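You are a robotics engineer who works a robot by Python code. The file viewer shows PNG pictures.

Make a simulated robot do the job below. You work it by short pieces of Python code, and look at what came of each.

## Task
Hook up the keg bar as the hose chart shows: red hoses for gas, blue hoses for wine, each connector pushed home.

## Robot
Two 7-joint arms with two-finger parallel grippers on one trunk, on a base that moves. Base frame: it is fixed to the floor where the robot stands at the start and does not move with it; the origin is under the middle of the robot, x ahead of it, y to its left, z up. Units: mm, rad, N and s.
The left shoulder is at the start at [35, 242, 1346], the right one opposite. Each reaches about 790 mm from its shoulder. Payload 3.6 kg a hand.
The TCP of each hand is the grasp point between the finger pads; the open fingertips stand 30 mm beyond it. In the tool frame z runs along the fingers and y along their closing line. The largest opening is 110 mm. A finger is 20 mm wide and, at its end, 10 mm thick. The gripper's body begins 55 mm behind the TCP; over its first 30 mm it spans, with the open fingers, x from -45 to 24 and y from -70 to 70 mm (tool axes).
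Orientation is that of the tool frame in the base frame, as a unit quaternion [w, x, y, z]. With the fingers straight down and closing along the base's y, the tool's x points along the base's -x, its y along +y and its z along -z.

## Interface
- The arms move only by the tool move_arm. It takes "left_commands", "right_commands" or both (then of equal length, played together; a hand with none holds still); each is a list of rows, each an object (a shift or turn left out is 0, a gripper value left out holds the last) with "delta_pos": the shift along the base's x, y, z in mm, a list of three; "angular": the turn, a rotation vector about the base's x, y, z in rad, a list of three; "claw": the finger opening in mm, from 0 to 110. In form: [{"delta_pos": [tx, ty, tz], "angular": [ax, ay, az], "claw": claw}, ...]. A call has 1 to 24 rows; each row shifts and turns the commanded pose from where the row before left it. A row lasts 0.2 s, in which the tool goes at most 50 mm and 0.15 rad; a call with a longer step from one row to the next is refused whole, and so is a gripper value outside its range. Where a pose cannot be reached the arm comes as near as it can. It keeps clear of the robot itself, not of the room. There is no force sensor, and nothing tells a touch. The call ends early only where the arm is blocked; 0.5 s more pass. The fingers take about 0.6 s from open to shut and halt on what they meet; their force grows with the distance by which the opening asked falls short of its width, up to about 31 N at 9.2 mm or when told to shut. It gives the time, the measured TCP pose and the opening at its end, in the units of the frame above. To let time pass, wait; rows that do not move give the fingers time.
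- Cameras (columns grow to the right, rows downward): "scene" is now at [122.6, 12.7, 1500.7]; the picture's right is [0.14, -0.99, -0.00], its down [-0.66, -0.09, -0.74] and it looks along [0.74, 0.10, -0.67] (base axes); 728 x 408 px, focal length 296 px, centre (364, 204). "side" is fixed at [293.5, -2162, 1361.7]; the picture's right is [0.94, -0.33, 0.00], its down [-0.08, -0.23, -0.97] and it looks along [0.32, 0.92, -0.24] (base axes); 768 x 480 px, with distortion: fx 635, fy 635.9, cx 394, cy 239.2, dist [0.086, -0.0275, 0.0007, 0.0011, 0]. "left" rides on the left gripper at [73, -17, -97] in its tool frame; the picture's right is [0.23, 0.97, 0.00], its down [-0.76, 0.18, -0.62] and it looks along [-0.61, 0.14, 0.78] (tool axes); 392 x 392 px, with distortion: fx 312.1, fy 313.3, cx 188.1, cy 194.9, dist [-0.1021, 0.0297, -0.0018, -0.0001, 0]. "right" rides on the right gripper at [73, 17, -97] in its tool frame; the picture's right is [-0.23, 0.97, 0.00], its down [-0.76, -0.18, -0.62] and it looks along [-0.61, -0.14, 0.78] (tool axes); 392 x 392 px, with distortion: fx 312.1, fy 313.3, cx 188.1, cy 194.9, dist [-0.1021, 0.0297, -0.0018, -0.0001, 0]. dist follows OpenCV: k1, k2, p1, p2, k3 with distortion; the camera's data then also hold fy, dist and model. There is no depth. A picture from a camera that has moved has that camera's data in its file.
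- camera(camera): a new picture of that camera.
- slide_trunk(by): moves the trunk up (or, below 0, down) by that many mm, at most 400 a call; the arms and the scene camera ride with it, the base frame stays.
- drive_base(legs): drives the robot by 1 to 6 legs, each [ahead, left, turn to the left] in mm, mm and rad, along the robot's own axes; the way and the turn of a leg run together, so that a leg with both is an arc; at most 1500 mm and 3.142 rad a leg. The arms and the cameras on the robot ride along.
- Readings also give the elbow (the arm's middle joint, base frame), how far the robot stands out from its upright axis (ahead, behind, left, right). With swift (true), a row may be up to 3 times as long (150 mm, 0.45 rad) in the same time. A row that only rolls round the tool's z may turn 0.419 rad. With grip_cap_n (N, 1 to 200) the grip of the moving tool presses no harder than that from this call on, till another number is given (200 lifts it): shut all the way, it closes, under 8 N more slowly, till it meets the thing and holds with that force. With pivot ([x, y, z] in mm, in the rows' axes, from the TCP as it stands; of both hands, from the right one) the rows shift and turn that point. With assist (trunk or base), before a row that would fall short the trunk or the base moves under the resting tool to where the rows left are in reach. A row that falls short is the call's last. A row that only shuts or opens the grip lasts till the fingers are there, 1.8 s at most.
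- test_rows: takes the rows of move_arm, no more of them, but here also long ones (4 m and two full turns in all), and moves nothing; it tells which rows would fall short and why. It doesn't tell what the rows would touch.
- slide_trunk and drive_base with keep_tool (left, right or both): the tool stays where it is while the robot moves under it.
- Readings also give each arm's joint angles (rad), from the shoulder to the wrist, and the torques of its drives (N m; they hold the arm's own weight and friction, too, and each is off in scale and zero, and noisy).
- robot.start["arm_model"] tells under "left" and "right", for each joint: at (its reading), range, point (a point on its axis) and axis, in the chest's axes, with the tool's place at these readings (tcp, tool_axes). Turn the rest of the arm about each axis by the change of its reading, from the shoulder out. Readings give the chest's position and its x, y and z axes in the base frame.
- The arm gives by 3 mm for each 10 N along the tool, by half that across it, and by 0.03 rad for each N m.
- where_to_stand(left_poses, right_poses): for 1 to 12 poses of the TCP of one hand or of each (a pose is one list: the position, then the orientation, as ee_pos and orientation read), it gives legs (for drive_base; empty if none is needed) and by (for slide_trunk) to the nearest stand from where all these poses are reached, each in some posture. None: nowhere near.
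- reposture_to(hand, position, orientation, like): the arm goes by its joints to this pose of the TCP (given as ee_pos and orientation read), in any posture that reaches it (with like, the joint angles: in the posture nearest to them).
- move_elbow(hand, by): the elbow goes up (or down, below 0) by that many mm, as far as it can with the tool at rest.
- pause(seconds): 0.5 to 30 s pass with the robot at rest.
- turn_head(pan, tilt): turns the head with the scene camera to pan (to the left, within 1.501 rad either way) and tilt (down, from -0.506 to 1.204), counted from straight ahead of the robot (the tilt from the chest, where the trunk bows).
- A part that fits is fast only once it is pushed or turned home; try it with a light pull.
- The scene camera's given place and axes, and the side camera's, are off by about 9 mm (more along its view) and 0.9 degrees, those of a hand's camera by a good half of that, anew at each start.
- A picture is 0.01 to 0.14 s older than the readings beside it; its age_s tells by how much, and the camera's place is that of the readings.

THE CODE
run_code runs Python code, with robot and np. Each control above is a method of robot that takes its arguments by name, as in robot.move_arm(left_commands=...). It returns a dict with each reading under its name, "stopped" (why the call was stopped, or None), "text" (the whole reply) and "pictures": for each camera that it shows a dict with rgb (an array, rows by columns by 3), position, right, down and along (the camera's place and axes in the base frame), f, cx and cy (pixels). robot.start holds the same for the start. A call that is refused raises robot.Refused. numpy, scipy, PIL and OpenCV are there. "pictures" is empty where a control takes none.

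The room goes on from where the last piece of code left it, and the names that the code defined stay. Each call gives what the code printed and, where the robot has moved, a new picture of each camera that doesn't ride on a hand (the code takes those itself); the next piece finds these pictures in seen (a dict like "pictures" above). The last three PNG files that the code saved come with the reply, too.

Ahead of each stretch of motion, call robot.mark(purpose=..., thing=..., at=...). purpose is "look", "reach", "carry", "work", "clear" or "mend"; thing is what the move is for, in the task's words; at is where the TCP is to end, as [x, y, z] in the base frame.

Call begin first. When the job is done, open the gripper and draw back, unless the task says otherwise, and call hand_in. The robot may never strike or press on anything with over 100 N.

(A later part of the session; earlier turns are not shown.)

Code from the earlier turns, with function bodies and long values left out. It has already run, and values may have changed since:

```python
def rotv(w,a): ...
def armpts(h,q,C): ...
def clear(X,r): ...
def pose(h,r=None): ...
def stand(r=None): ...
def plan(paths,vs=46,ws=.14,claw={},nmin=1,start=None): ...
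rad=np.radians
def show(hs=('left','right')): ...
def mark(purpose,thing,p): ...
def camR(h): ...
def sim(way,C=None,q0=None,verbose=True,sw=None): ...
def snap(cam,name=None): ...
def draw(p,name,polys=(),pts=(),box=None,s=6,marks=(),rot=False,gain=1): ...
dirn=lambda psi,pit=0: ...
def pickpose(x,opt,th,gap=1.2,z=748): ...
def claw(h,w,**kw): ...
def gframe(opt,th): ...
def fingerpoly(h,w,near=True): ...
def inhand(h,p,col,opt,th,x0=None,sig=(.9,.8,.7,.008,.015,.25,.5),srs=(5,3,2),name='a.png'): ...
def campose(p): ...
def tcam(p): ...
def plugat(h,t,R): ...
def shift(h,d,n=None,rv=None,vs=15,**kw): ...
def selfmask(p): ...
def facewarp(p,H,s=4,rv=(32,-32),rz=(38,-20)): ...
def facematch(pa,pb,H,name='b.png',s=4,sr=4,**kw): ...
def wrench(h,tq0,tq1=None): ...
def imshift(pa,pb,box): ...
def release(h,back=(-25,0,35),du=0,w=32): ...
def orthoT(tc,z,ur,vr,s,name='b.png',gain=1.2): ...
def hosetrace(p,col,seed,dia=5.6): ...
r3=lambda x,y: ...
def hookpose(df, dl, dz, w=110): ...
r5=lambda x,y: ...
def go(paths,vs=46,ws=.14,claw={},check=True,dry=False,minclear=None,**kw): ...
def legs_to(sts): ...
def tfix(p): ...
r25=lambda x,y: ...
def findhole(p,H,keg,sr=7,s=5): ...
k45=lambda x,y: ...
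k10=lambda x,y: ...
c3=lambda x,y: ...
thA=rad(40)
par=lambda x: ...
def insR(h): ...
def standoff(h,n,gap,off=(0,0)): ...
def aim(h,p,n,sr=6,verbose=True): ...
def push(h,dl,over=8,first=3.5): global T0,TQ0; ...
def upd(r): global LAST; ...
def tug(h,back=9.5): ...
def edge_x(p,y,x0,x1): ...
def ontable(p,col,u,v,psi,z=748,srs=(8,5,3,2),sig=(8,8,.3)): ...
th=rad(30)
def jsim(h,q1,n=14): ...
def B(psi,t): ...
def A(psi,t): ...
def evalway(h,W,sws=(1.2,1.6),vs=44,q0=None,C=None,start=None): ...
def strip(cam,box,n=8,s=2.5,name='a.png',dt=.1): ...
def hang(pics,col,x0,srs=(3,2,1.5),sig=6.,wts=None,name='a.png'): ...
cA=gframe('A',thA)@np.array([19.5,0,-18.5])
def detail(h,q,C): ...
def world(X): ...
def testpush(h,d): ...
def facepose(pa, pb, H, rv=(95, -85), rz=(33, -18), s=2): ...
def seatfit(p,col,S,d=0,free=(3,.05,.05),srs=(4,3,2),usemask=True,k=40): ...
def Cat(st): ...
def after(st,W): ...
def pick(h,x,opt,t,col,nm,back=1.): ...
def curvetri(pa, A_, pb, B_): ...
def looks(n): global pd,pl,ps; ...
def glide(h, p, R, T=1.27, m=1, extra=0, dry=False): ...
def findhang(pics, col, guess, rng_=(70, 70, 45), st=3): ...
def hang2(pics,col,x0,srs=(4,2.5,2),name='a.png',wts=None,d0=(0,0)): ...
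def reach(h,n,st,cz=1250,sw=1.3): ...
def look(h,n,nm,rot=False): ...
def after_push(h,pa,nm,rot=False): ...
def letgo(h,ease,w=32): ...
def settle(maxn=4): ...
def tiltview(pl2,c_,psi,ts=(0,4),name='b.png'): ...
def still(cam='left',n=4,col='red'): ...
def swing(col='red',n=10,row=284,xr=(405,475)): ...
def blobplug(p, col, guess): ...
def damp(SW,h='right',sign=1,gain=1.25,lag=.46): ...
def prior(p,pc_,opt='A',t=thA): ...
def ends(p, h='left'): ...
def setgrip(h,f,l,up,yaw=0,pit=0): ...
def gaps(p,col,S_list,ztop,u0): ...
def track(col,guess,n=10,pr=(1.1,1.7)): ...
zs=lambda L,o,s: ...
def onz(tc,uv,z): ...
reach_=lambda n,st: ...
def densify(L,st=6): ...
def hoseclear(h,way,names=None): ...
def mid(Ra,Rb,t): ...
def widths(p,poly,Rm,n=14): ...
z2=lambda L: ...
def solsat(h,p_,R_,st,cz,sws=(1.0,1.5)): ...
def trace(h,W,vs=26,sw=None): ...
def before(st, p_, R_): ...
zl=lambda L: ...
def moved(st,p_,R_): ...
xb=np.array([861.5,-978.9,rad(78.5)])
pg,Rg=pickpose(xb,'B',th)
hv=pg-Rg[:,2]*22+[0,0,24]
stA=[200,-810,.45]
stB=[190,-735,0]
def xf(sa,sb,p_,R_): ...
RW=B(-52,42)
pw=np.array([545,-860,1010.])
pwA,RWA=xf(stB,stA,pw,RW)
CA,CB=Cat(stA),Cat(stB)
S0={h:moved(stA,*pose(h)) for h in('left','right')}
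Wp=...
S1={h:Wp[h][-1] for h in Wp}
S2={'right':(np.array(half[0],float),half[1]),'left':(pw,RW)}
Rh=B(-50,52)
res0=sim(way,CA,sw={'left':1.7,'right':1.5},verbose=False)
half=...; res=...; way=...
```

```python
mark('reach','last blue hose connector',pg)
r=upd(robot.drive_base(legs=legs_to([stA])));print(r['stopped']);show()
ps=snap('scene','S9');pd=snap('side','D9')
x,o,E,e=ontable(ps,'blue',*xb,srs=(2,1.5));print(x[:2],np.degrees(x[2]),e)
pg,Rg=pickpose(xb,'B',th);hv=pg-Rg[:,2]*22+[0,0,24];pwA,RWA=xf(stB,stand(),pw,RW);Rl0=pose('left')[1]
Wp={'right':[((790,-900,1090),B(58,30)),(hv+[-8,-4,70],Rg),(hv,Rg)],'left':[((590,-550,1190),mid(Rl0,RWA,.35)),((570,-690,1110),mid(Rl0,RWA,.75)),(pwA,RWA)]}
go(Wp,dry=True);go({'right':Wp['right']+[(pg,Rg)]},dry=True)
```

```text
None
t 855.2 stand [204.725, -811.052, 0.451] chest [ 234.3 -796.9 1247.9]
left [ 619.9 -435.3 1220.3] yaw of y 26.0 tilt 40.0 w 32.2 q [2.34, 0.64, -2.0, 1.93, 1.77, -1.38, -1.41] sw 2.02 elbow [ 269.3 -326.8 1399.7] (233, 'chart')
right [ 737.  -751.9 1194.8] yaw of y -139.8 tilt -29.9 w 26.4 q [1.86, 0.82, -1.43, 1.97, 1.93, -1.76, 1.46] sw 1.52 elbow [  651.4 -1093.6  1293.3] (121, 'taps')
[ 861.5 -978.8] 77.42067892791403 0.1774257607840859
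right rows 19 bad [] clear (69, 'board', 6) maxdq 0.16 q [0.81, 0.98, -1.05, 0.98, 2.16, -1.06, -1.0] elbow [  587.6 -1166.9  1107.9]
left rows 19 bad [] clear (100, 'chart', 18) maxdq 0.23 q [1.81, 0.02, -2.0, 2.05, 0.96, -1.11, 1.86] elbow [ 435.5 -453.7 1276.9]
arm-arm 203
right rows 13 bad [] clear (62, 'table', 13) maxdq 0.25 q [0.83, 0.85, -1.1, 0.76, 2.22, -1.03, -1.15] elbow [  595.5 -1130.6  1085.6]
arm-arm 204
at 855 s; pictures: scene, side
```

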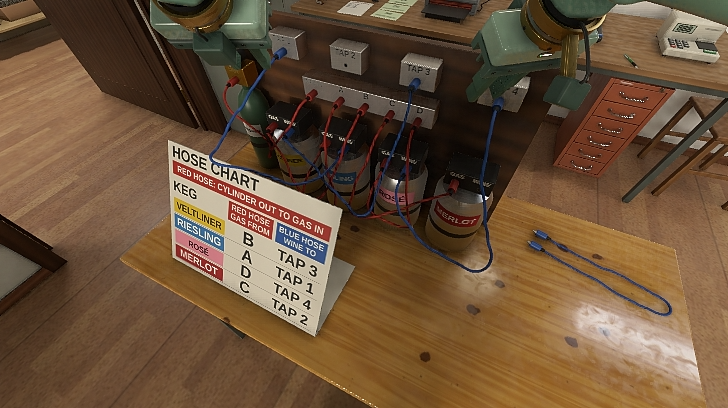

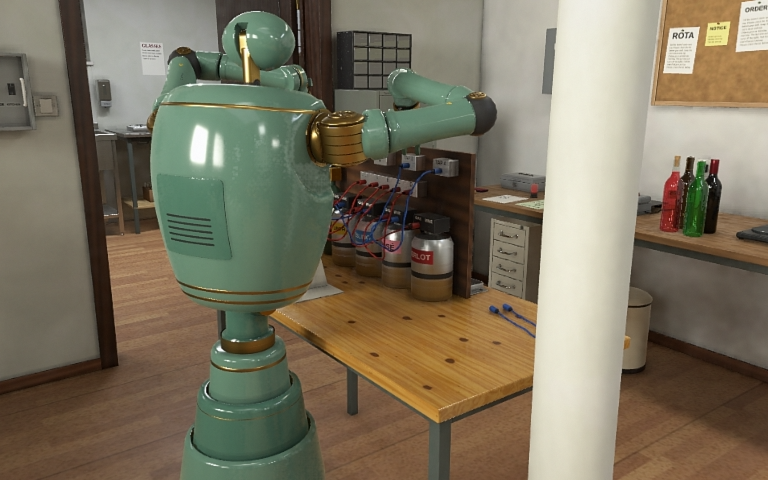

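```python
Wp['right']=[((760,-850,1165),B(50,30)),((800,-935,1040),B(64,30)),(hv+[-8,-4,70],Rg),(hv,Rg)]
go(Wp,claw={'right':32,'left':38})
pr=snap('right','R9a');x,o,E,e=ontable(pr,'blue',*xb,srs=(6,4,3,2),sig=(2,2,.08));print(x[:2],np.degrees(x[2]),e,len(E))
c=o.mean(0);draw(pr,'a.png',[o],[E],(c[0]-90,c[1]-80,c[0]+70,c[1]+70),6,rot=True,gain=1.2);show()
```

```text
right rows 19 bad [] clear (77, 'board', 7) maxdq 0.17 q [0.81, 0.98, -1.05, 0.98, 2.16, -1.06, -1.0] elbow [  587.6 -1166.9  1107.9]
left rows 19 bad [] clear (100, 'chart', 18) maxdq 0.23 q [1.81, 0.02, -2.0, 2.05, 0.96, -1.11, 1.86] elbow [ 435.5 -453.7 1276.9]
arm-arm 203
right at [  857.9 -1001.8   814.9] err [ 1.4  1.7 -0.3] rot err [-0.1 -0.1  0. ] w 31.6
left at [ 578.1 -767.3 1009.3] err [-0.6  1.5 -0.7] rot err [0.1 0.  0.1] w 38.0
[ 862.8 -980.1] 76.52807399435338 0.3432008313825847 61
t 859.5 stand [204.69, -810.831, 0.451] chest [ 235.  -795.6 1246.6]
left [ 578.1 -767.3 1009.3] yaw of y 153.9 tilt -42.0 w 38.0 q [1.82, 0.01, -2.01, 2.06, 0.96, -1.11, 1.87] sw 2.03 elbow [ 439.  -456.  1279.6] (100, 'chart')
right [  857.9 -1001.8   814.9] yaw of y -101.5 tilt -29.9 w 31.6 q [0.94, 1.02, -1.32, 0.99, 2.31, -0.96, -1.07] sw 1.70 elbow [  598.6 -1167.1  1125.5] (105, 'table')
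at 859 s; pictures: scene, side, a.png
```

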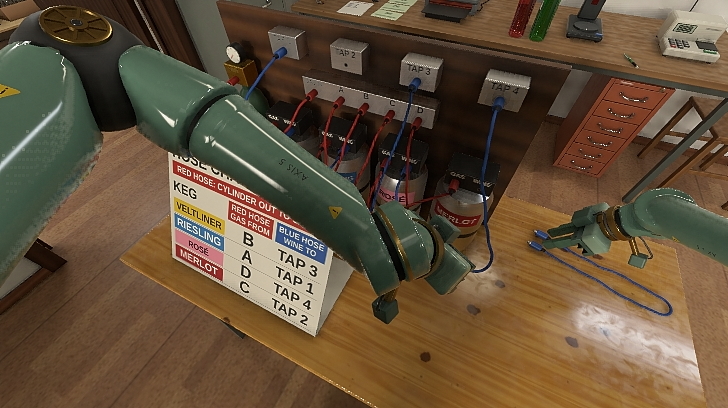

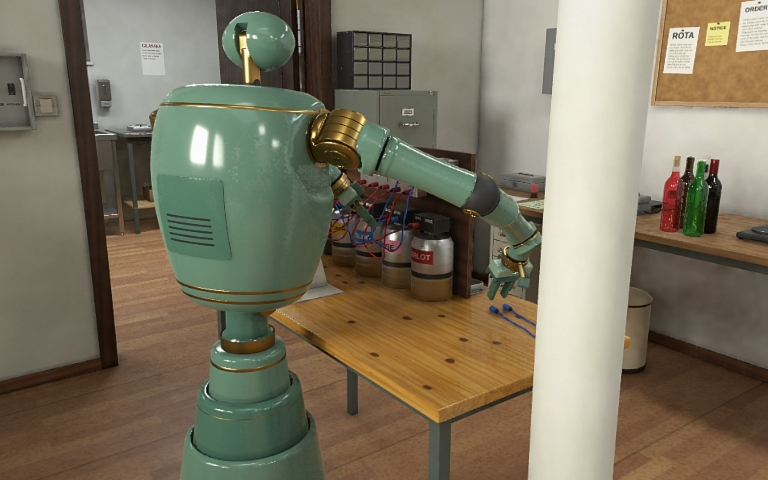

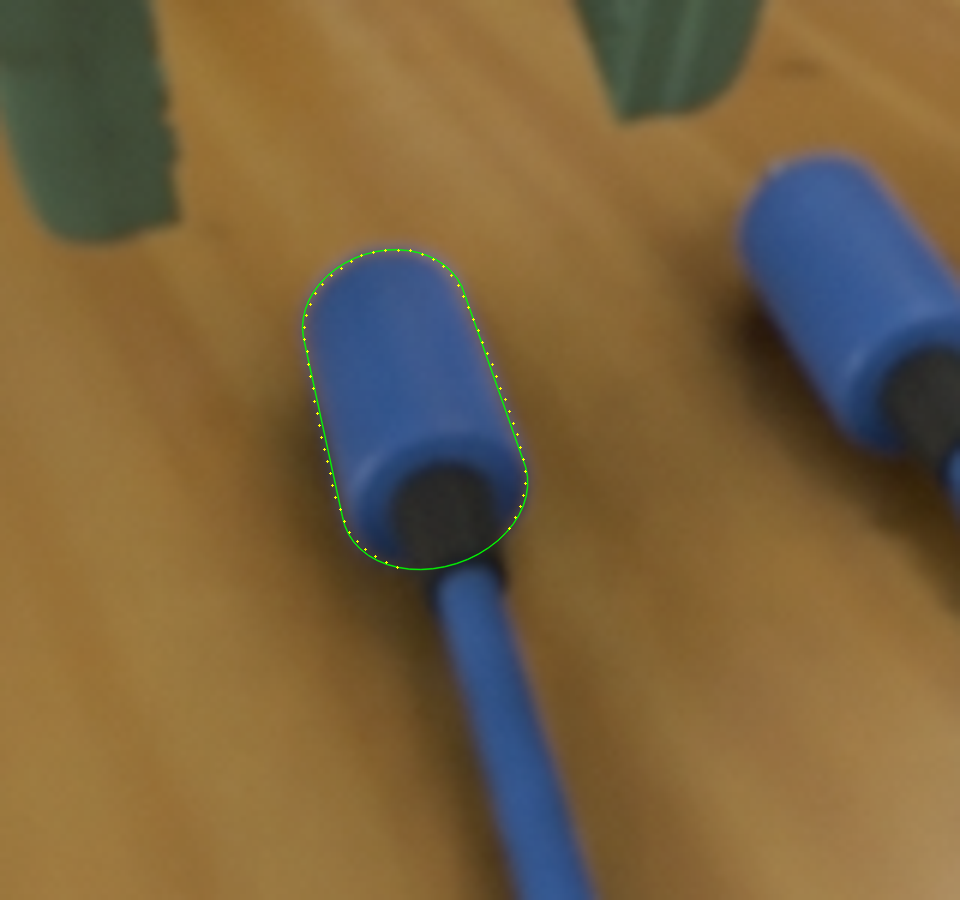

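```python
xa=x;pg,Rg=pickpose(xa,'B',th,gap=1.6);pg=pg-dirn(xa[2])*2.8
go({'right':[(pg,Rg)]},vs=18);claw('right',0)
p=snap('right','R9b');tt,RR_=campose(p);pr_=gframe('B',th).T@(RR_.T@(np.array([xa[0],xa[1],748])-tt));pr_[1]=0
inhand('right',p,'blue','B',th,x0=pr_,sig=(1.5,.8,.7,.008,.015,.25,.5));show()
```

```text
right rows 3 bad [] clear (63, 'table', 3) maxdq 0.07 q [0.9, 0.89, -1.32, 0.8, 2.37, -0.93, -1.18] elbow [  601.3 -1136.9  1098.6]
arm-arm 216
right at [ 857.3 -997.2  771.1] err [-1.5 -0.6 -1.5] rot err [0.2 0.1 0.2] w 31.6
right width 14.4
right in hand f,l,up [ 18.3   0.1 -24.2] prior [ 17.7   0.  -24.1] yaw,pitch [ 0.  -0.1] R,L [ 7.6 25.5] res 0.19 32
t 861.0 stand [204.69, -810.831, 0.451] chest [ 235.  -795.7 1246.6]
left [ 577.6 -768.5 1009.2] yaw of y 153.8 tilt -41.9 w 38.0 q [1.82, 0.01, -2.01, 2.06, 0.96, -1.11, 1.87] sw 2.03 elbow [ 439.  -456.  1279.6] (100, 'chart')
right [ 857.5 -997.5  771.6] yaw of y -103.2 tilt -30.2 w 14.4 q [0.88, 0.89, -1.28, 0.8, 2.34, -0.95, -1.17] sw 1.66 elbow [  597.1 -1136.1  1096.7] (62, 'table')
at 861 s; pictures: scene, side, a.png
```

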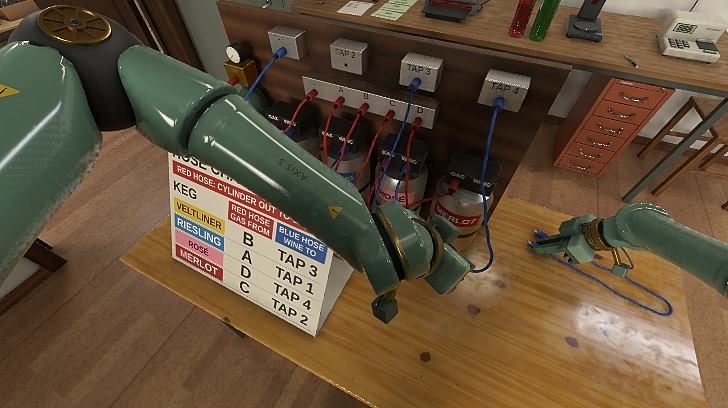

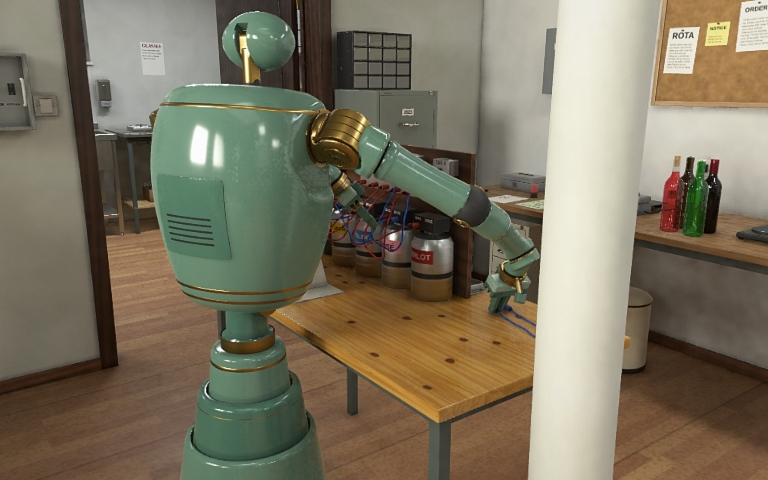

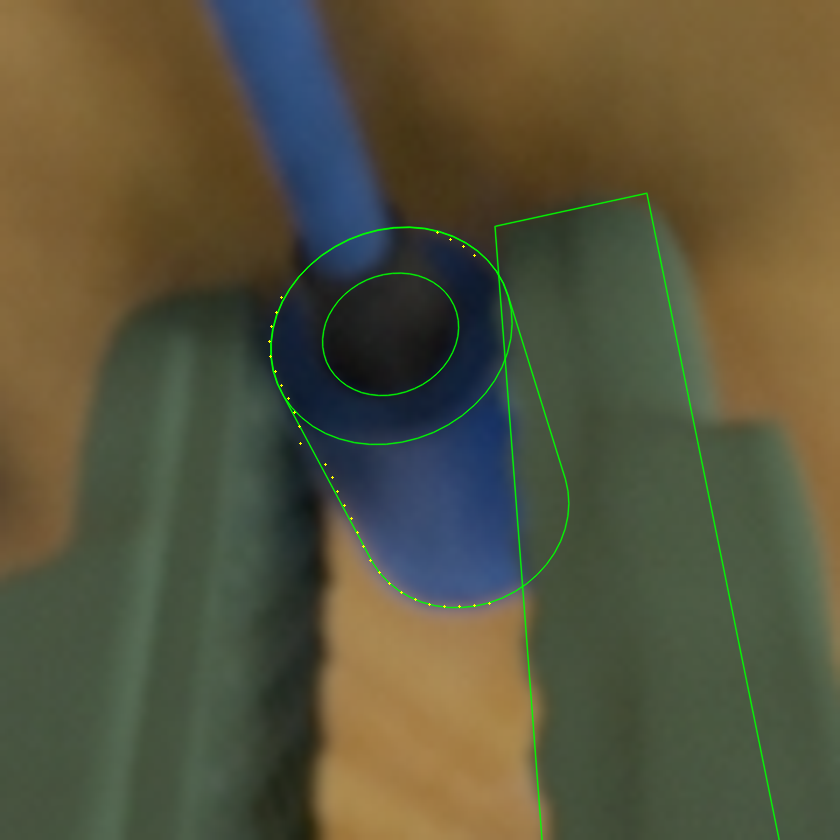

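```python
setgrip('right',18.1,-.2,-24.2,0,0)
p0,R0=pose('right')
mark('carry','last blue hose (lift it off the table)',(645,-995,1455))
go({'right':[(p0+[-8,2,45],R0),((780,-965,900),B(65,28))]},vs=30)
r=upd(robot.drive_base(legs=legs_to([stB]),keep_tool='right'));print(r['stopped']);show()
WR=[((730,-1020,1060),B(45,28)),((690,-1035,1220),B(20,36)),((665,-1020,1340),B(6,48)),((645,-995,1455),B(0,60))]
trace('right',WR,vs=26);go({'right':WR},vs=26,dry=True)
```

```text
right rows 7 bad [] clear (61, 'table', 0) maxdq 0.21 q [0.84, 1.33, -1.17, 1.77, 1.68, -0.86, -0.1] elbow [  555.8 -1238.   1177.6]
arm-arm 217
right at [ 780.2 -965.1  901.3] err [ 0.2 -0.1  1.3] rot err [ 0.1 -0.  -0.1] w 14.4
None
t 867.0 stand [183.96, -740.432, -0.004] chest [ 223.3 -738.4 1247.5]
left [ 543.9 -864.1 1009.5] yaw of y 127.7 tilt -41.8 w 38.0 q [1.82, 0.01, -2.01, 2.06, 0.96, -1.11, 1.87] sw 2.03 elbow [ 556.5 -520.3 1281.1] (145, 'gusset')
right [ 779.1 -970.4  901.2] yaw of y -115.5 tilt -27.8 w 14.4 q [1.26, 0.68, -1.44, 1.17, 1.98, -1.12, -0.48] sw 1.50 elbow [  481.5 -1154.9  1145.7] (130, 'board')
n 24 q6 [-1.1, -1.1, -1.2, -1.2, -1.3, -1.3, -1.4, -1.4, -1.5, -1.6, -1.6, -1.7, -1.8] max step [0.1, 0.06, 0.05, 0.1, 0.03, 0.05, 0.12]
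right rows 24 bad [] clear (129, 'board', 0) maxdq 0.12 q [2.56, 0.96, -1.55, 1.94, 2.02, -1.81, 1.56] elbow [  368.3 -1218.8  1404.4]
arm-arm 178
at 867 s; pictures: scene, side
```

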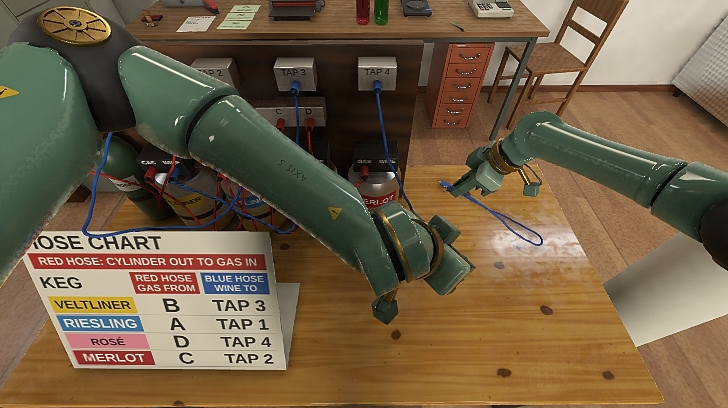

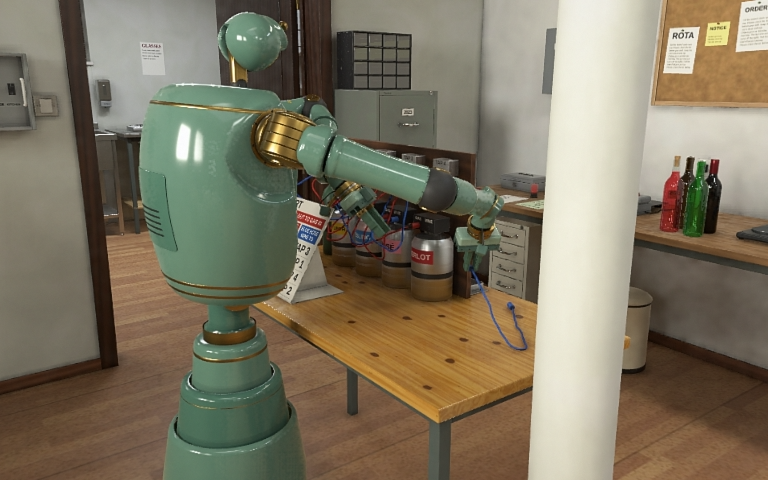

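```python
WR1=[((800,-1015,1070),B(42,30)),((845,-1010,1230),B(18,40)),((860,-1005,1300),B(10,46))]
go({'right':WR1},vs=34)
ps=snap('scene');pd=snap('side');draw(pd,'b.png',box=(440,80,600,360),s=3.5)
go({'right':[((852,-1004,1345),B(9,49)),((760,-1000,1415),B(4,55)),((648,-995,1455),B(0,60))]},vs=15)
upd(robot.pause(seconds=30))
SW=track('blue',(615,-1000,872),8);show()
```

```text
right rows 14 bad [] clear (129, 'board', 0) maxdq 0.12 q [2.02, 0.69, -1.54, 1.25, 1.82, -1.36, 0.82] elbow [  484.2 -1156.6  1335.7]
arm-arm 190
right at [  860.3 -1004.4  1299.9] err [ 0.3  0.6 -0.1] rot err [-0.1 -0.   0.1] w 14.4
right rows 20 bad [] clear (169, 'pillar', 8) maxdq 0.06 q [2.48, 0.95, -1.45, 1.94, 2.01, -1.87, 1.57] elbow [  380.2 -1217.4  1396.1]
arm-arm 220
right at [ 647.7 -996.1 1454.4] err [-0.3 -1.1 -0.6] rot err [0.1 0.1 0.1] w 14.4
rms 0.1 period 1.356 centre [  625.5 -1014.9   866.4] cos [ 0.1 -0.1 -0.1] sin [ 0. -0. -0.] range [0.2 0.3 0.2]
t 909.5 stand [184.055, -740.462, -0.004] chest [ 224.3 -738.7 1246.7]
left [ 544.3 -864.  1009.3] yaw of y 127.7 tilt -41.8 w 38.0 q [1.82, 0.01, -2.01, 2.06, 0.96, -1.11, 1.87] sw 2.03 elbow [ 556.5 -521.4 1279.6] (145, 'gusset')
right [ 648.1 -996.1 1454.4] yaw of y -179.9 tilt -59.9 w 14.4 q [2.5, 0.96, -1.48, 1.94, 2.02, -1.86, 1.57] sw 1.45 elbow [  377.2 -1218.2  1395. ] (181, 'pillar')
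at 909 s; pictures: scene, side, b.png, a.png
```

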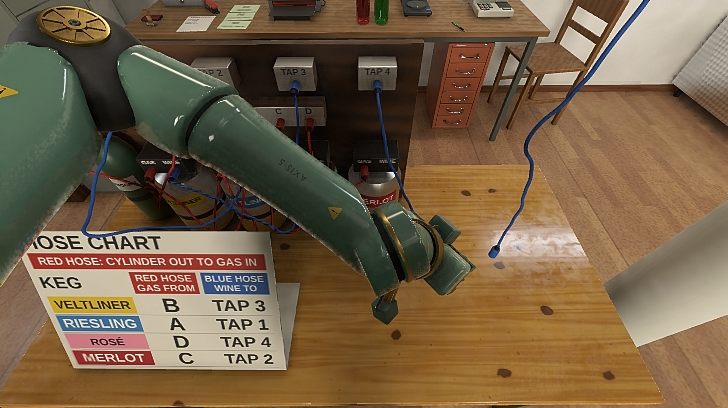

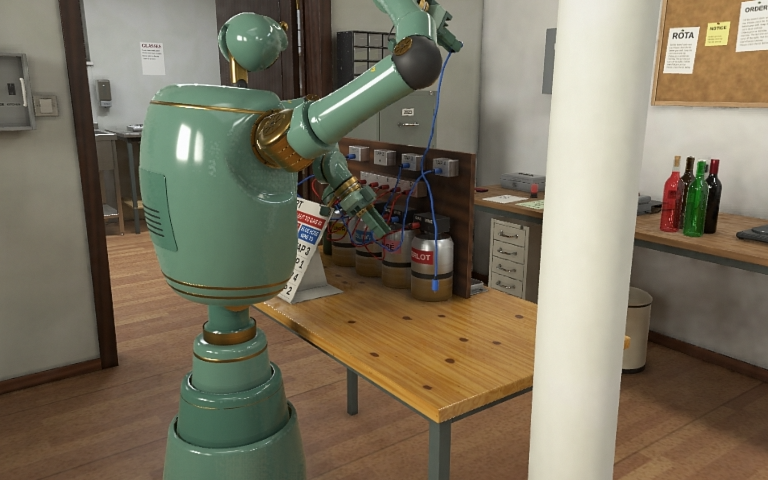

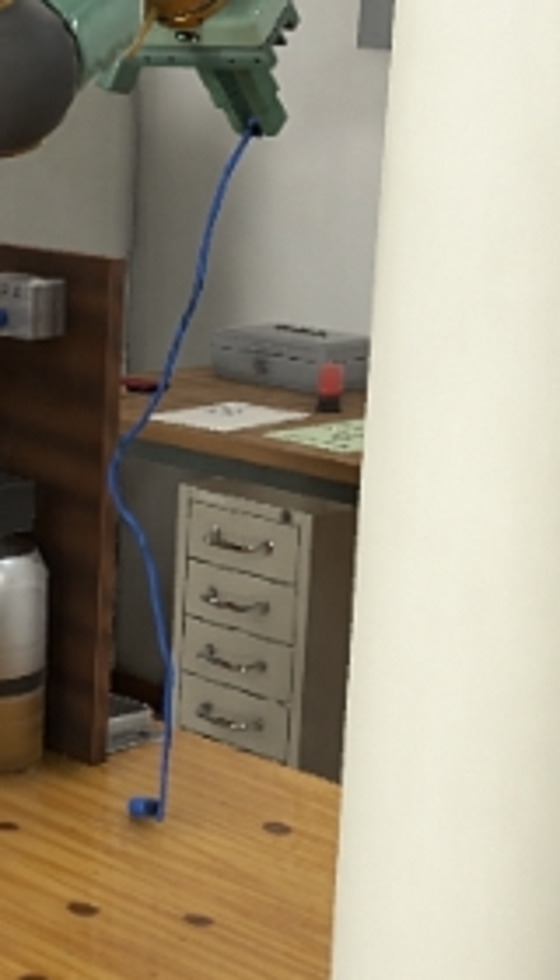

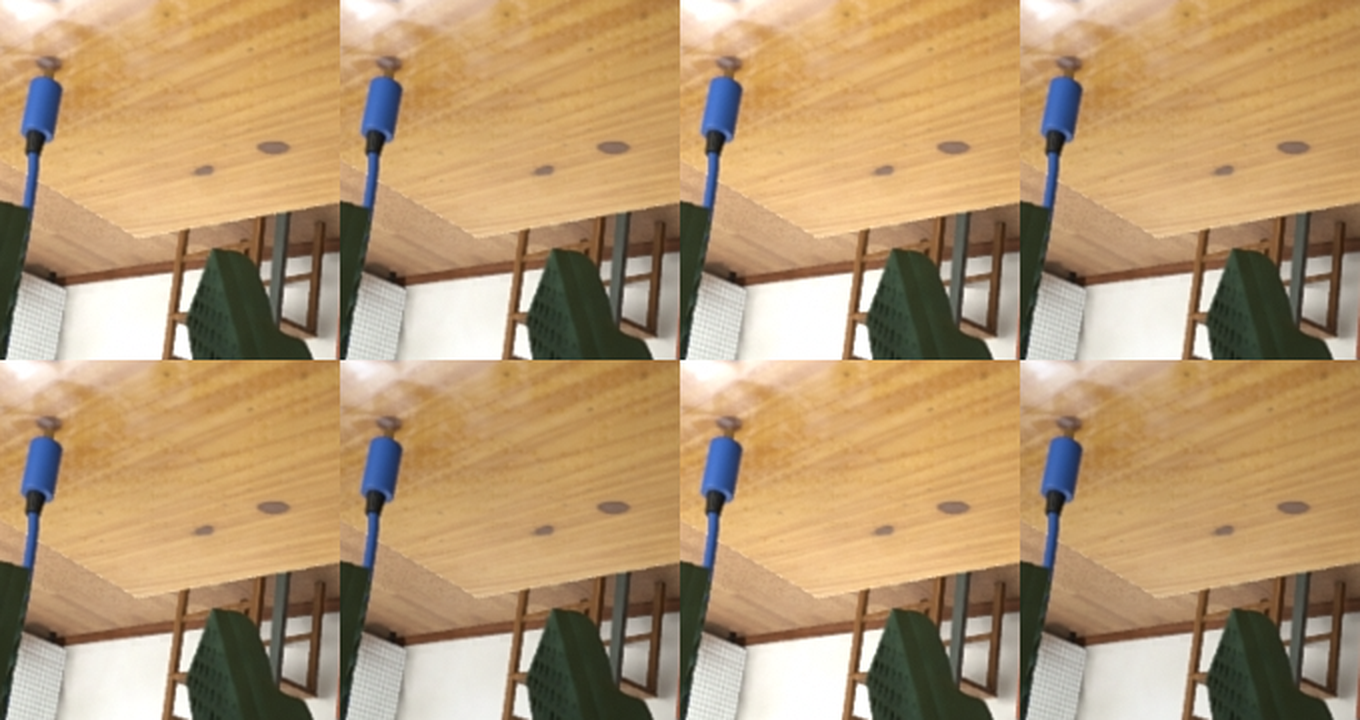

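```python
pl=snap('left');pd=snap('side');ps=snap('scene')
X=findhang([pl,pd,ps],'blue',(620,-1005,873),rng_=(24,24,20),st=2);pc=hang([pl,pd,ps],'blue',X)
psiH=-50;Rh=B(psiH,50);tg=pc-Rh@cA;hv=tg-Rh[:,2]*45
cmd,way=plan({'left':[(hv,Rh),(tg,Rh)]},vs=35);print(hoseclear('left',way['left'])['W3T4']);sim(way,sw={'left':1.5});sim(way,sw={'left':1.3});go({'left':[(hv,Rh),(tg,Rh)]},vs=35,dry=True)
```

```text
voxel [  618. -1005.   873.] 0.9804355248146334
hanging plug [  618.7 -1005.2   873.5] res 0.56 [63, 70, 61]
(39, 5, [593.0, -881.0, 953.0], np.float64(10.0))
left rows 7 bad [] clear (55, 'gusset', 5) maxdq 0.42 q [1.19, -0.25, -1.85, 1.25, 0.57, -0.92, 1.45] elbow [ 502.7 -603.9 1102.4]
arm-arm 219
left rows 7 bad [] clear (45, 'gusset', 2) maxdq 0.59 q [1.08, -0.23, -1.71, 1.25, 0.53, -0.96, 1.31] elbow [ 489.  -597.7 1076.1]
arm-arm 219
left rows 7 bad [] clear (105, 'gusset', 6) maxdq 0.17 q [1.47, -0.38, -2.19, 1.25, 0.61, -0.78, 1.86] elbow [ 515.9 -636.6 1172.3]
arm-arm 219
at 909 s; pictures: scene, side, a.png
```

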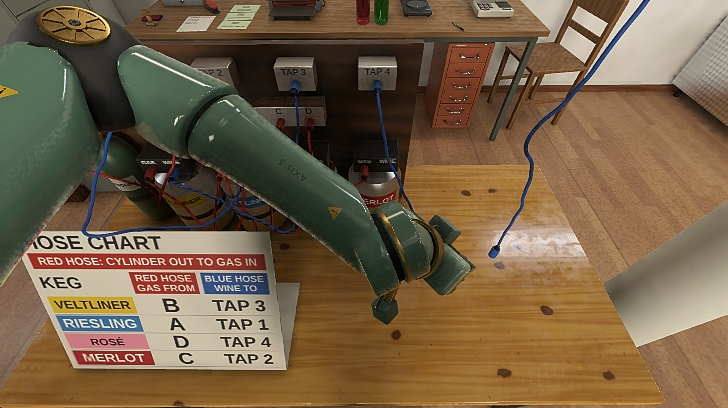

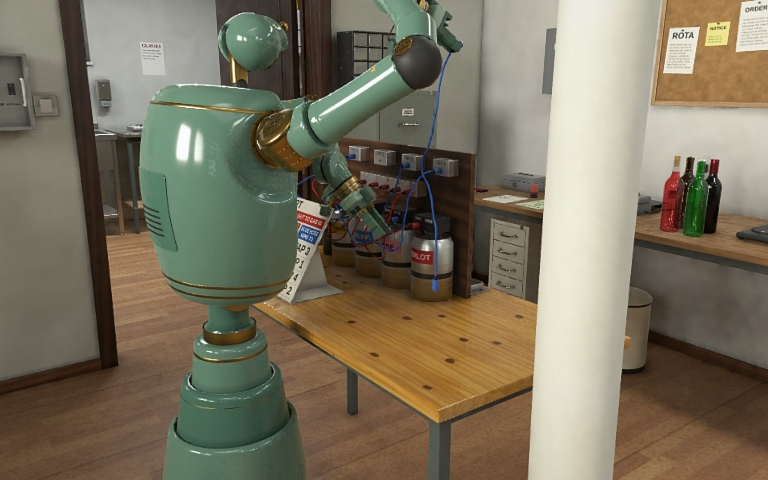

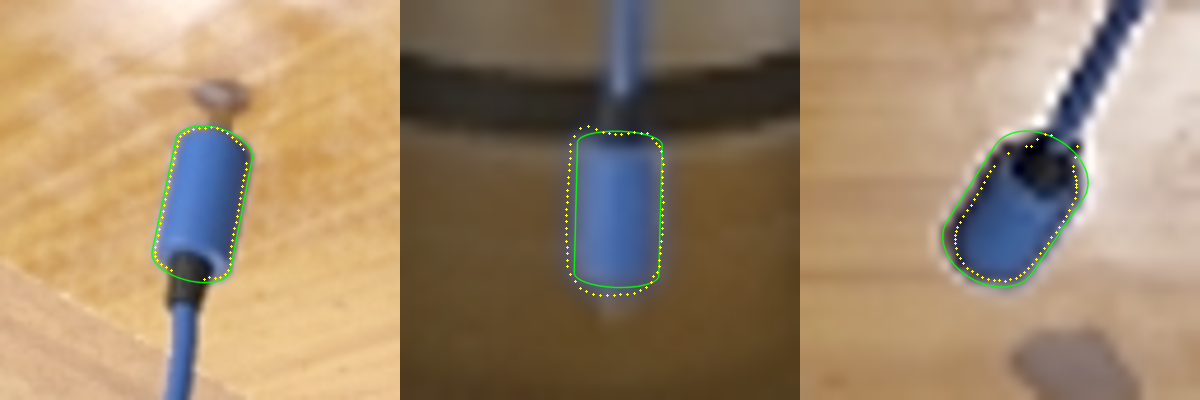

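```python
mark('reach','last blue hose connector (free end)',tg)
go({'left':[(hv,Rh)]},vs=35,check=False)
pl2=snap('left');pd=snap('side');ps=snap('scene')
pc2=hang([pl2,pl,pd,ps],'blue',pc,wts=[1,.6,.6,.6]);tiltview(pl2,pc2,psiH);show()
```

```text
left at [ 584.2 -963.2  922.7] err [-0.5  1.5  0.8] rot err [ 0.2  0.1 -0.3] w 38.0
hanging plug [  618.9 -1005.4   872.9] res 0.34 [51, 57, 70, 14]
t 910.9 stand [183.96, -740.432, -0.002] chest [ 224.2 -738.6 1247. ]
left [ 584.2 -963.2  922.7] yaw of y 129.7 tilt -49.8 w 38.0 q [1.45, -0.23, -2.03, 1.52, 0.64, -1.0, 1.8] sw 1.83 elbow [ 531.2 -595.1 1167.5] (91, 'gusset')
right [ 648.2 -996.8 1454.5] yaw of y -179.9 tilt -59.9 w 14.4 q [2.5, 0.96, -1.48, 1.94, 2.02, -1.86, 1.57] sw 1.45 elbow [  378.1 -1218.4  1396.4] (181, 'pillar')
at 911 s; pictures: scene, side, a.png, b.png
```

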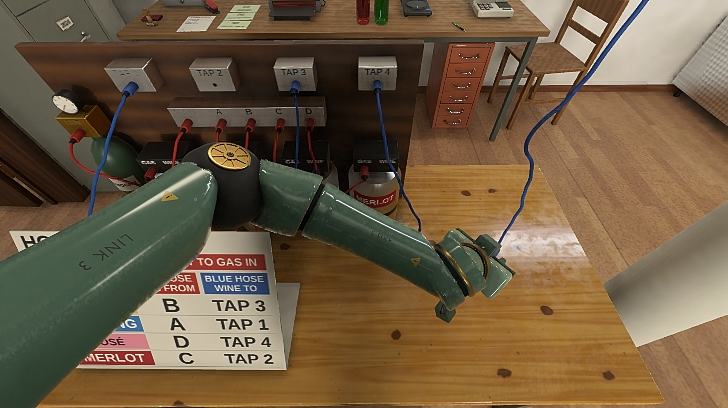

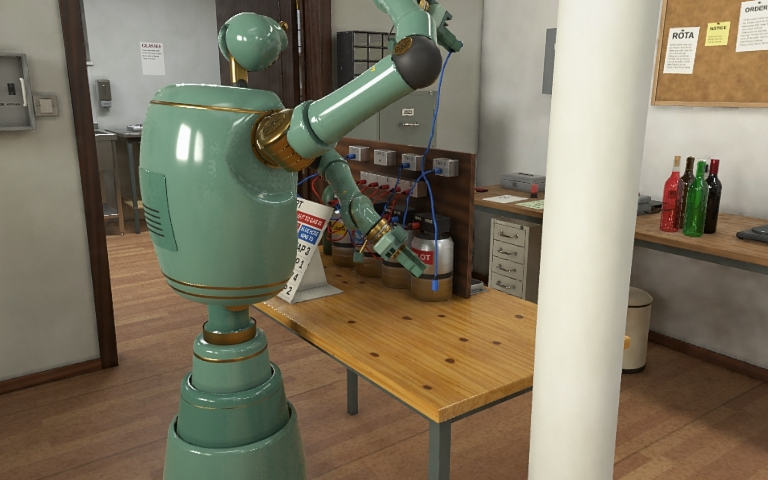

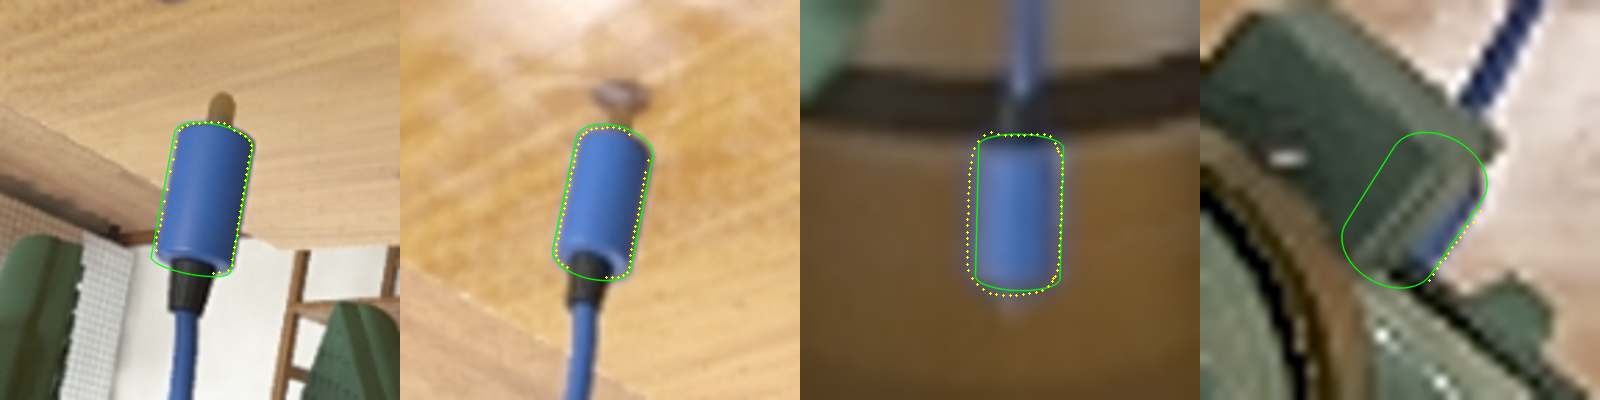

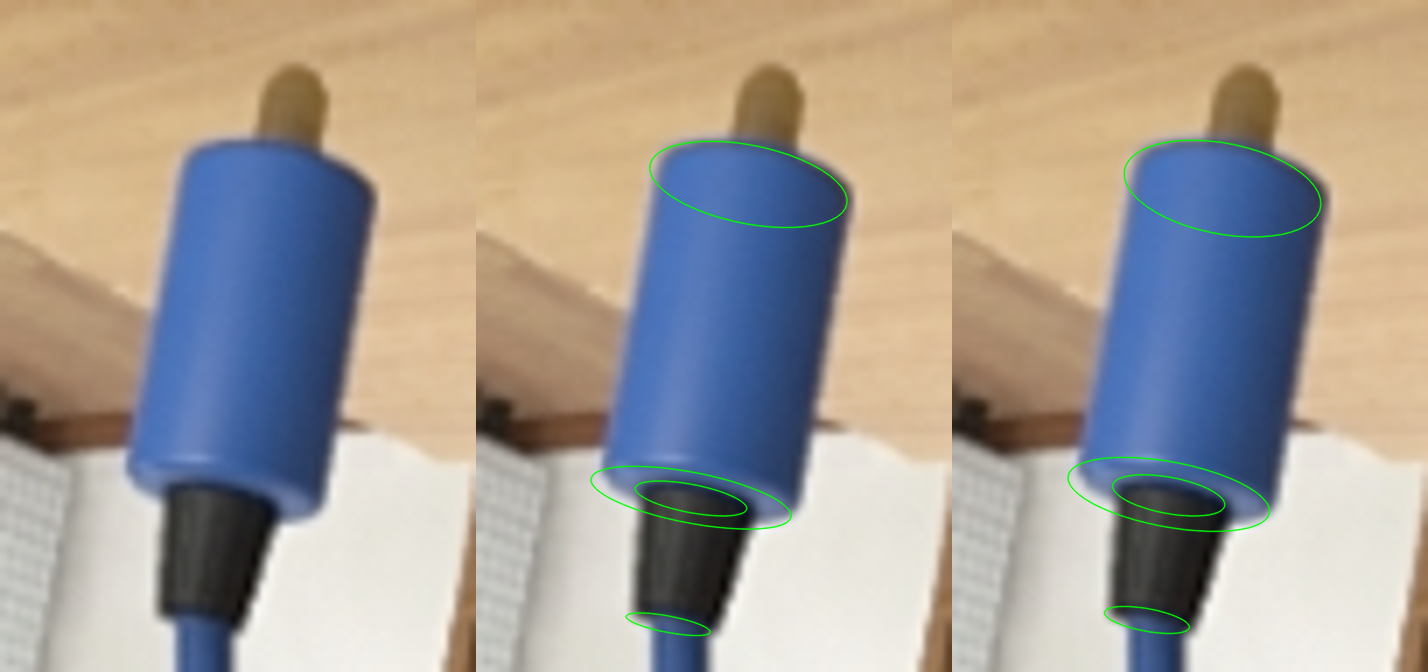

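```python
Rh=B(psiH,52.2);tg=pc2-Rh@cA+[0,0,.8]
go({'left':[(tg,Rh)]},vs=20)
claw('left',0)
p=snap('left','L9g');inhand('left',p,'blue','A',thA,x0=[20,0,-18.6],sig=(1.5,.8,.7,.008,.01,.25,.3));show()
```

```text
left rows 3 bad [] clear (83, 'gusset', 1) maxdq 0.09 q [1.36, -0.32, -2.08, 1.26, 0.52, -0.84, 1.77] elbow [ 514.7 -619.5 1143.5]
arm-arm 236
left at [ 606.7 -992.7  891.4] err [ 0.2 -2.  -1.1] rot err [ 0.  -0.2  0.1] w 38.0
left width 14.5
left in hand f,l,up [ 18.2   0.5 -18.8] prior [ 20.    0.  -18.6] yaw,pitch [ 0.2 -0.1] R,L [ 7.6 25.5] res 0.31 43
t 912.4 stand [183.96, -740.432, -0.004] chest [ 224.2 -738.7 1246.8]
left [ 606.7 -992.7  891.5] yaw of y 130.1 tilt -52.3 w 14.5 q [1.26, -0.28, -1.97, 1.25, 0.5, -0.88, 1.64] sw 1.66 elbow [ 510.4 -610.1 1118.4] (67, 'gusset')
right [ 648.  -996.9 1454.4] yaw of y -179.9 tilt -59.9 w 14.4 q [2.5, 0.95, -1.48, 1.94, 2.02, -1.86, 1.57] sw 1.46 elbow [  378.1 -1218.4  1396.4] (181, 'pillar')
at 913 s; pictures: scene, side, a.png
```

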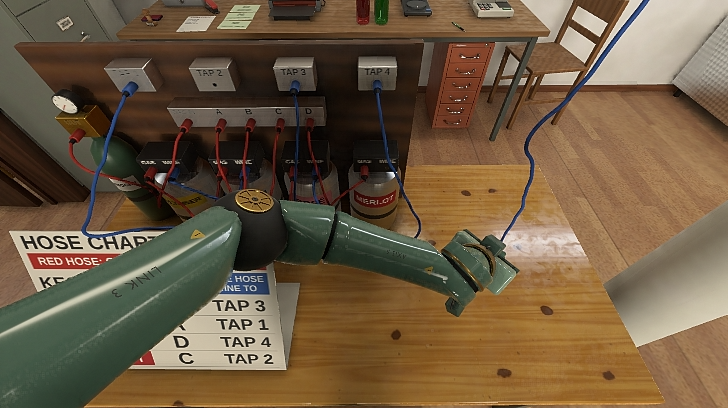

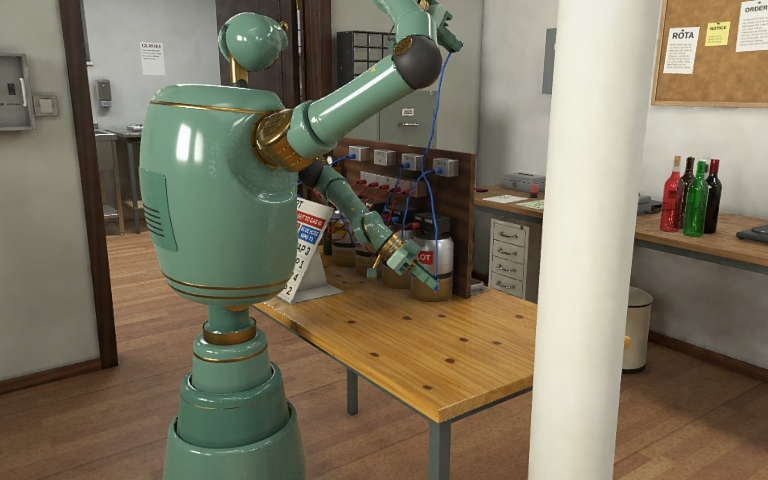

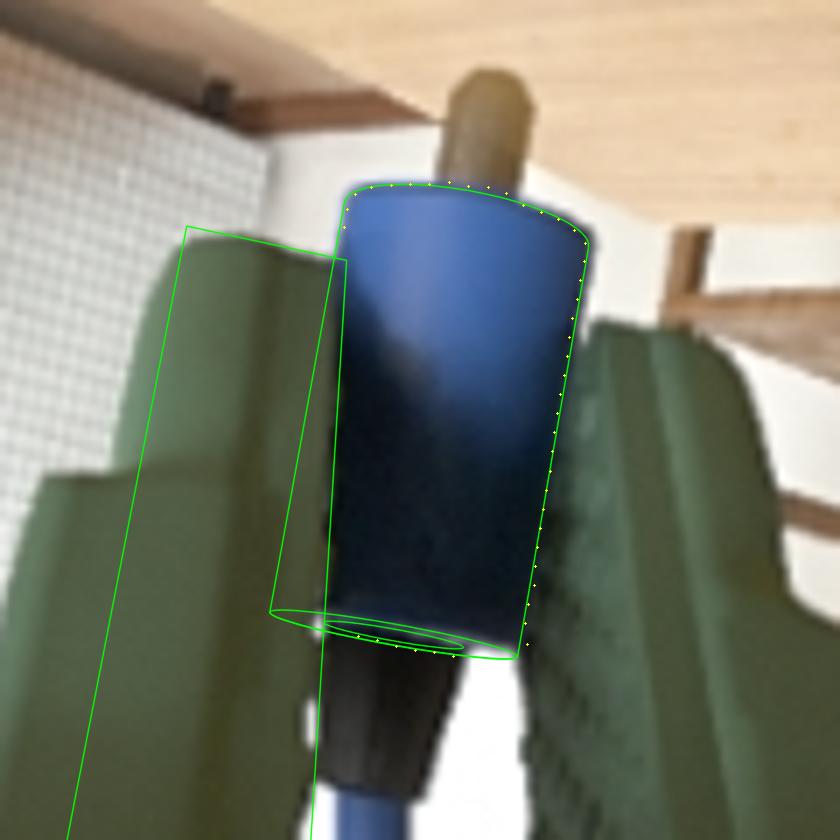

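```python
setgrip('left',18.4,.2,-18.8,0,0)
RL=insR('left');RR=insR('right');p0,R0=pose('left');pL,_=standoff('left','T2',18);print(pL)
W={'left':[((588,-965,950),mid(R0,RL,.03)),((588,-900,1055),mid(R0,RL,.25)),((625,-750,1160),mid(R0,RL,.6)),((700,-540,1190),mid(R0,RL,.95)),(pL+[-40,-4,28],RL),(pL+[-12,0,3],RL),(pL,RL)],
   'right':[((665,-985,1430),B(0,55)),((690,-930,1310),B(0,38)),((712,-885,1215),RR)]}
cmd,way=plan(W,vs=48,ws=.147);print(hoseclear('left',way['left'])['W3T4']);print([round(np.linalg.norm(a[0]-b[0])) for a,b in zip(way['left'],way['right'])]);go(W,vs=48,ws=.147,dry=True)
```

```text
[ 785.9 -468.  1134. ]
(40, 1, [598.0, -886.0, 959.0], np.float64(10.0))
[564, 536, 491, 457, 421, 386, 354, 331, 310, 291, 276, 263, 255, 262, 274, 290, 309, 330, 353, 381, 412, 429, 431]
left rows 22 bad [] clear (67, 'gusset', 0) maxdq 0.22 q [1.88, 0.92, -1.74, 1.79, 1.49, -1.32, -1.76] elbow [ 454.9 -267.7 1283.9]
right rows 22 bad [] clear (164, 'pillar', 8) maxdq 0.05 q [1.8, 0.61, -1.3, 1.84, 1.98, -2.08, 1.87] elbow [  509.7 -1138.   1288.5]
arm-arm 125
at 913 s; pictures: scene, side
```

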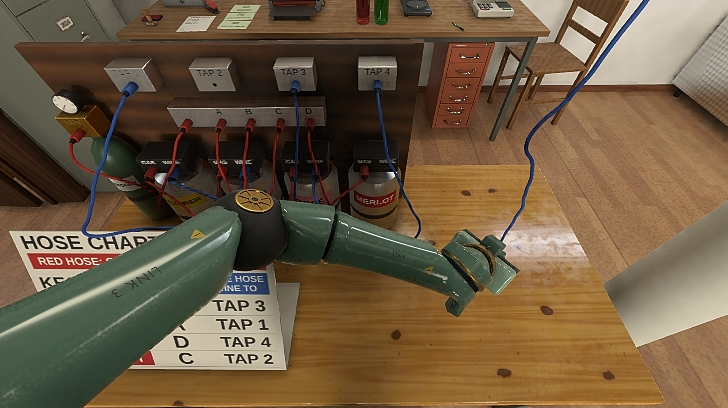

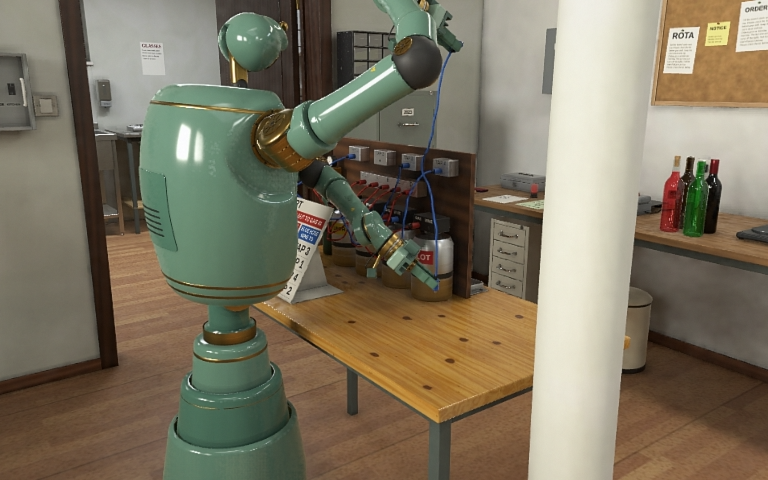

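```python
mark('carry','last blue hose connector to TAP 2',pL)
go(W,vs=48,ws=.147,check=False)
p,H,dl=look('left','T2','L9h');testpush('left',dl[0]+10);show()
```

```text
left at [ 785.2 -469.4 1136.9] err [-0.6 -1.4  2.9] rot err [-0.3  0.3  0.2] w 14.4
right at [ 712.7 -883.7 1214.9] err [ 0.7  1.3 -0.1] rot err [-0.4  0.   0.1] w 14.4
T2 hole [ 835.1 -468.9 1115.2] map [ 835.  -467.8 1115.2] score 0.98 plug face [ 816.6 -469.3 1117.7] dir [1.0, 0.005, -0.004] delta [18.5  0.4 -2.5]
every row is in reach
t 918.5 stand [184.055, -740.462, -0.004] chest [ 225. -739. 1245.]
left [ 785.2 -469.4 1136.9] yaw of y 0.2 tilt 39.7 w 14.4 q [2.12, 0.87, -2.05, 1.79, 1.53, -1.14, -1.74] sw 1.86 elbow [ 450.2 -278.4 1328.6] (82, 'taps')
right [ 712.7 -883.7 1214.9] yaw of y -179.9 tilt -30.0 w 14.4 q [2.14, 0.62, -1.72, 1.84, 1.99, -1.69, 1.74] sw 1.81 elbow [  484.9 -1137.8  1360.4] (182, 'taps')
at 919 s; pictures: scene, side, a.png
```

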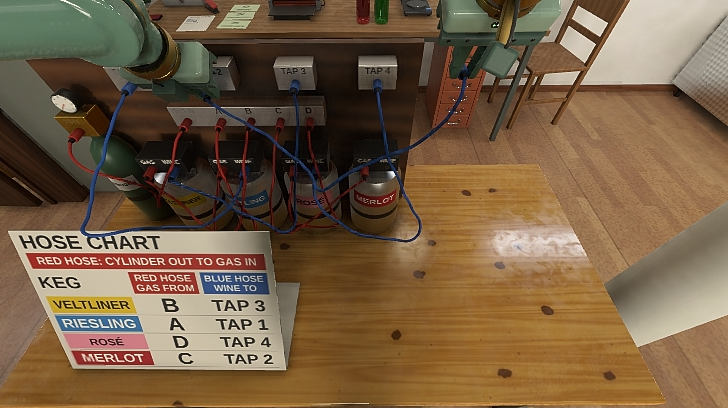

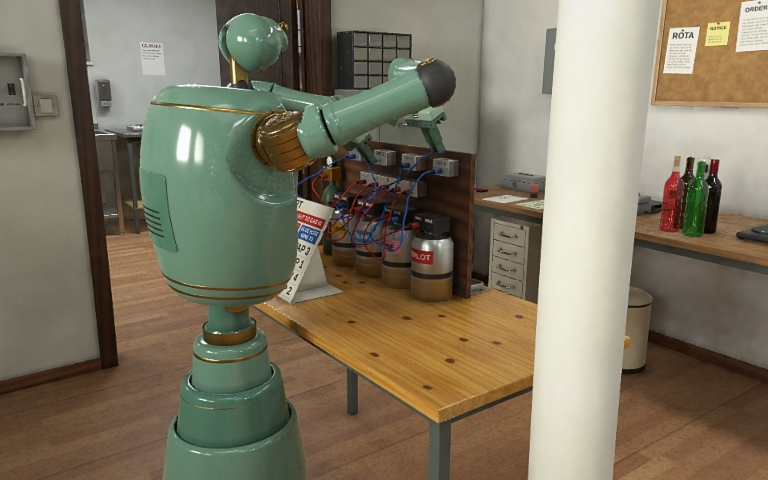

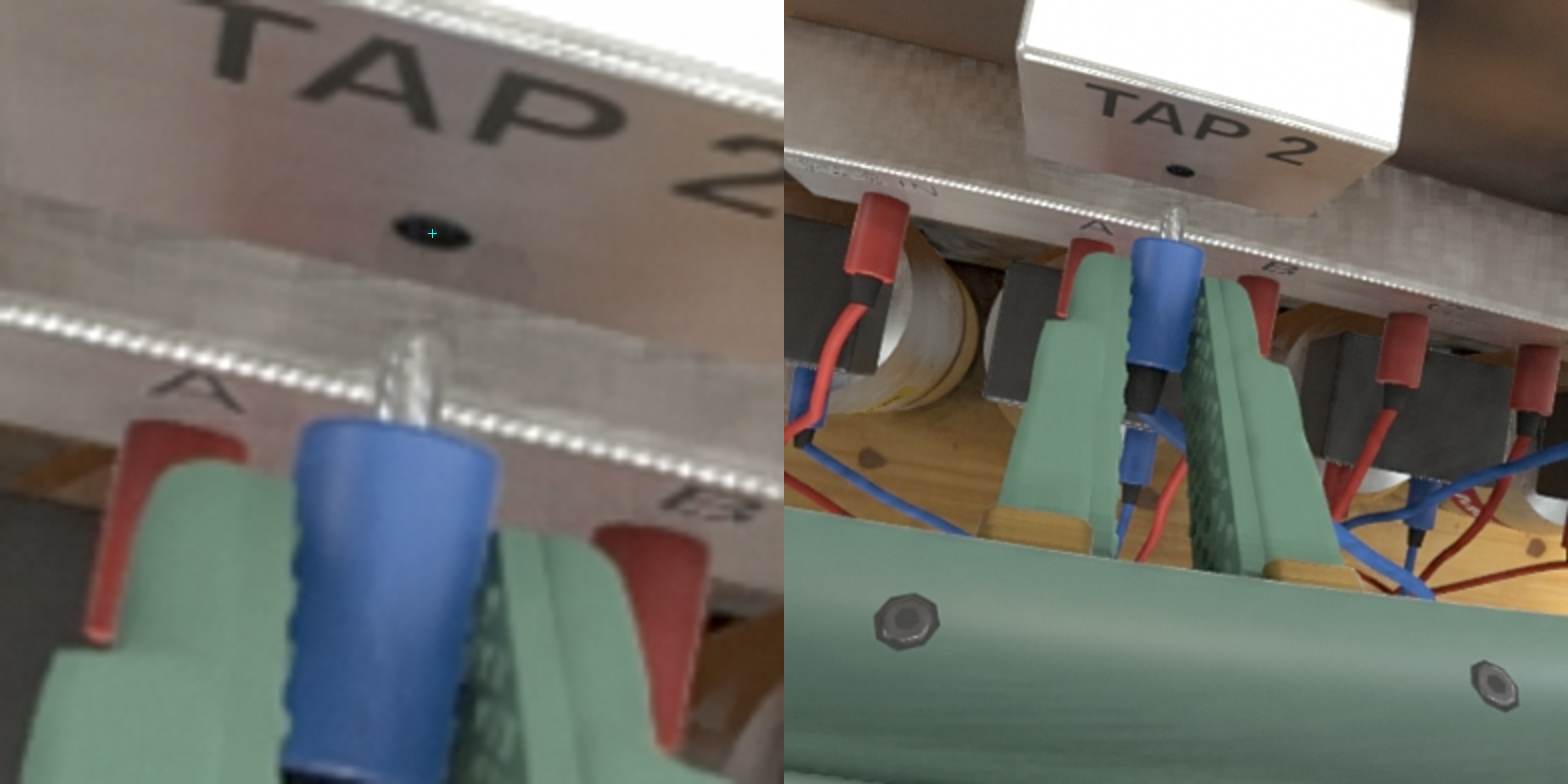

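```python
mark('work','last blue hose connector into TAP 2',pose('left')[0]+dl)
push('left',[dl[0],dl[1]+.1,dl[2]-.1],over=10.5,first=4.)
pb=after_push('left',p,'L9i');show()
```

```text
left asked 29.0 moved [19.7  0.2 -1.9] force [25.1 -2.2 -3.3] w 14.5
face [ 835.3 -469.5 1115.7] plug shift in grip [0.01, 1.01, 0.39]
t 920.3 stand [183.739, -740.466, -0.002] chest [ 220.  -737.4 1244.8]
left [ 804.9 -469.1 1135. ] yaw of y 0.3 tilt 38.7 w 14.5 q [2.08, 0.81, -2.04, 1.67, 1.58, -1.12, -1.83] sw 1.87 elbow [ 463.6 -287.9 1325. ] (65, 'taps')
right [ 707.7 -882.4 1217.2] yaw of y -180.0 tilt -30.2 w 14.4 q [2.14, 0.62, -1.72, 1.84, 1.99, -1.69, 1.74] sw 1.81 elbow [  484.9 -1137.8  1360.4] (186, 'taps')
at 920 s; pictures: scene, side, a.png
```

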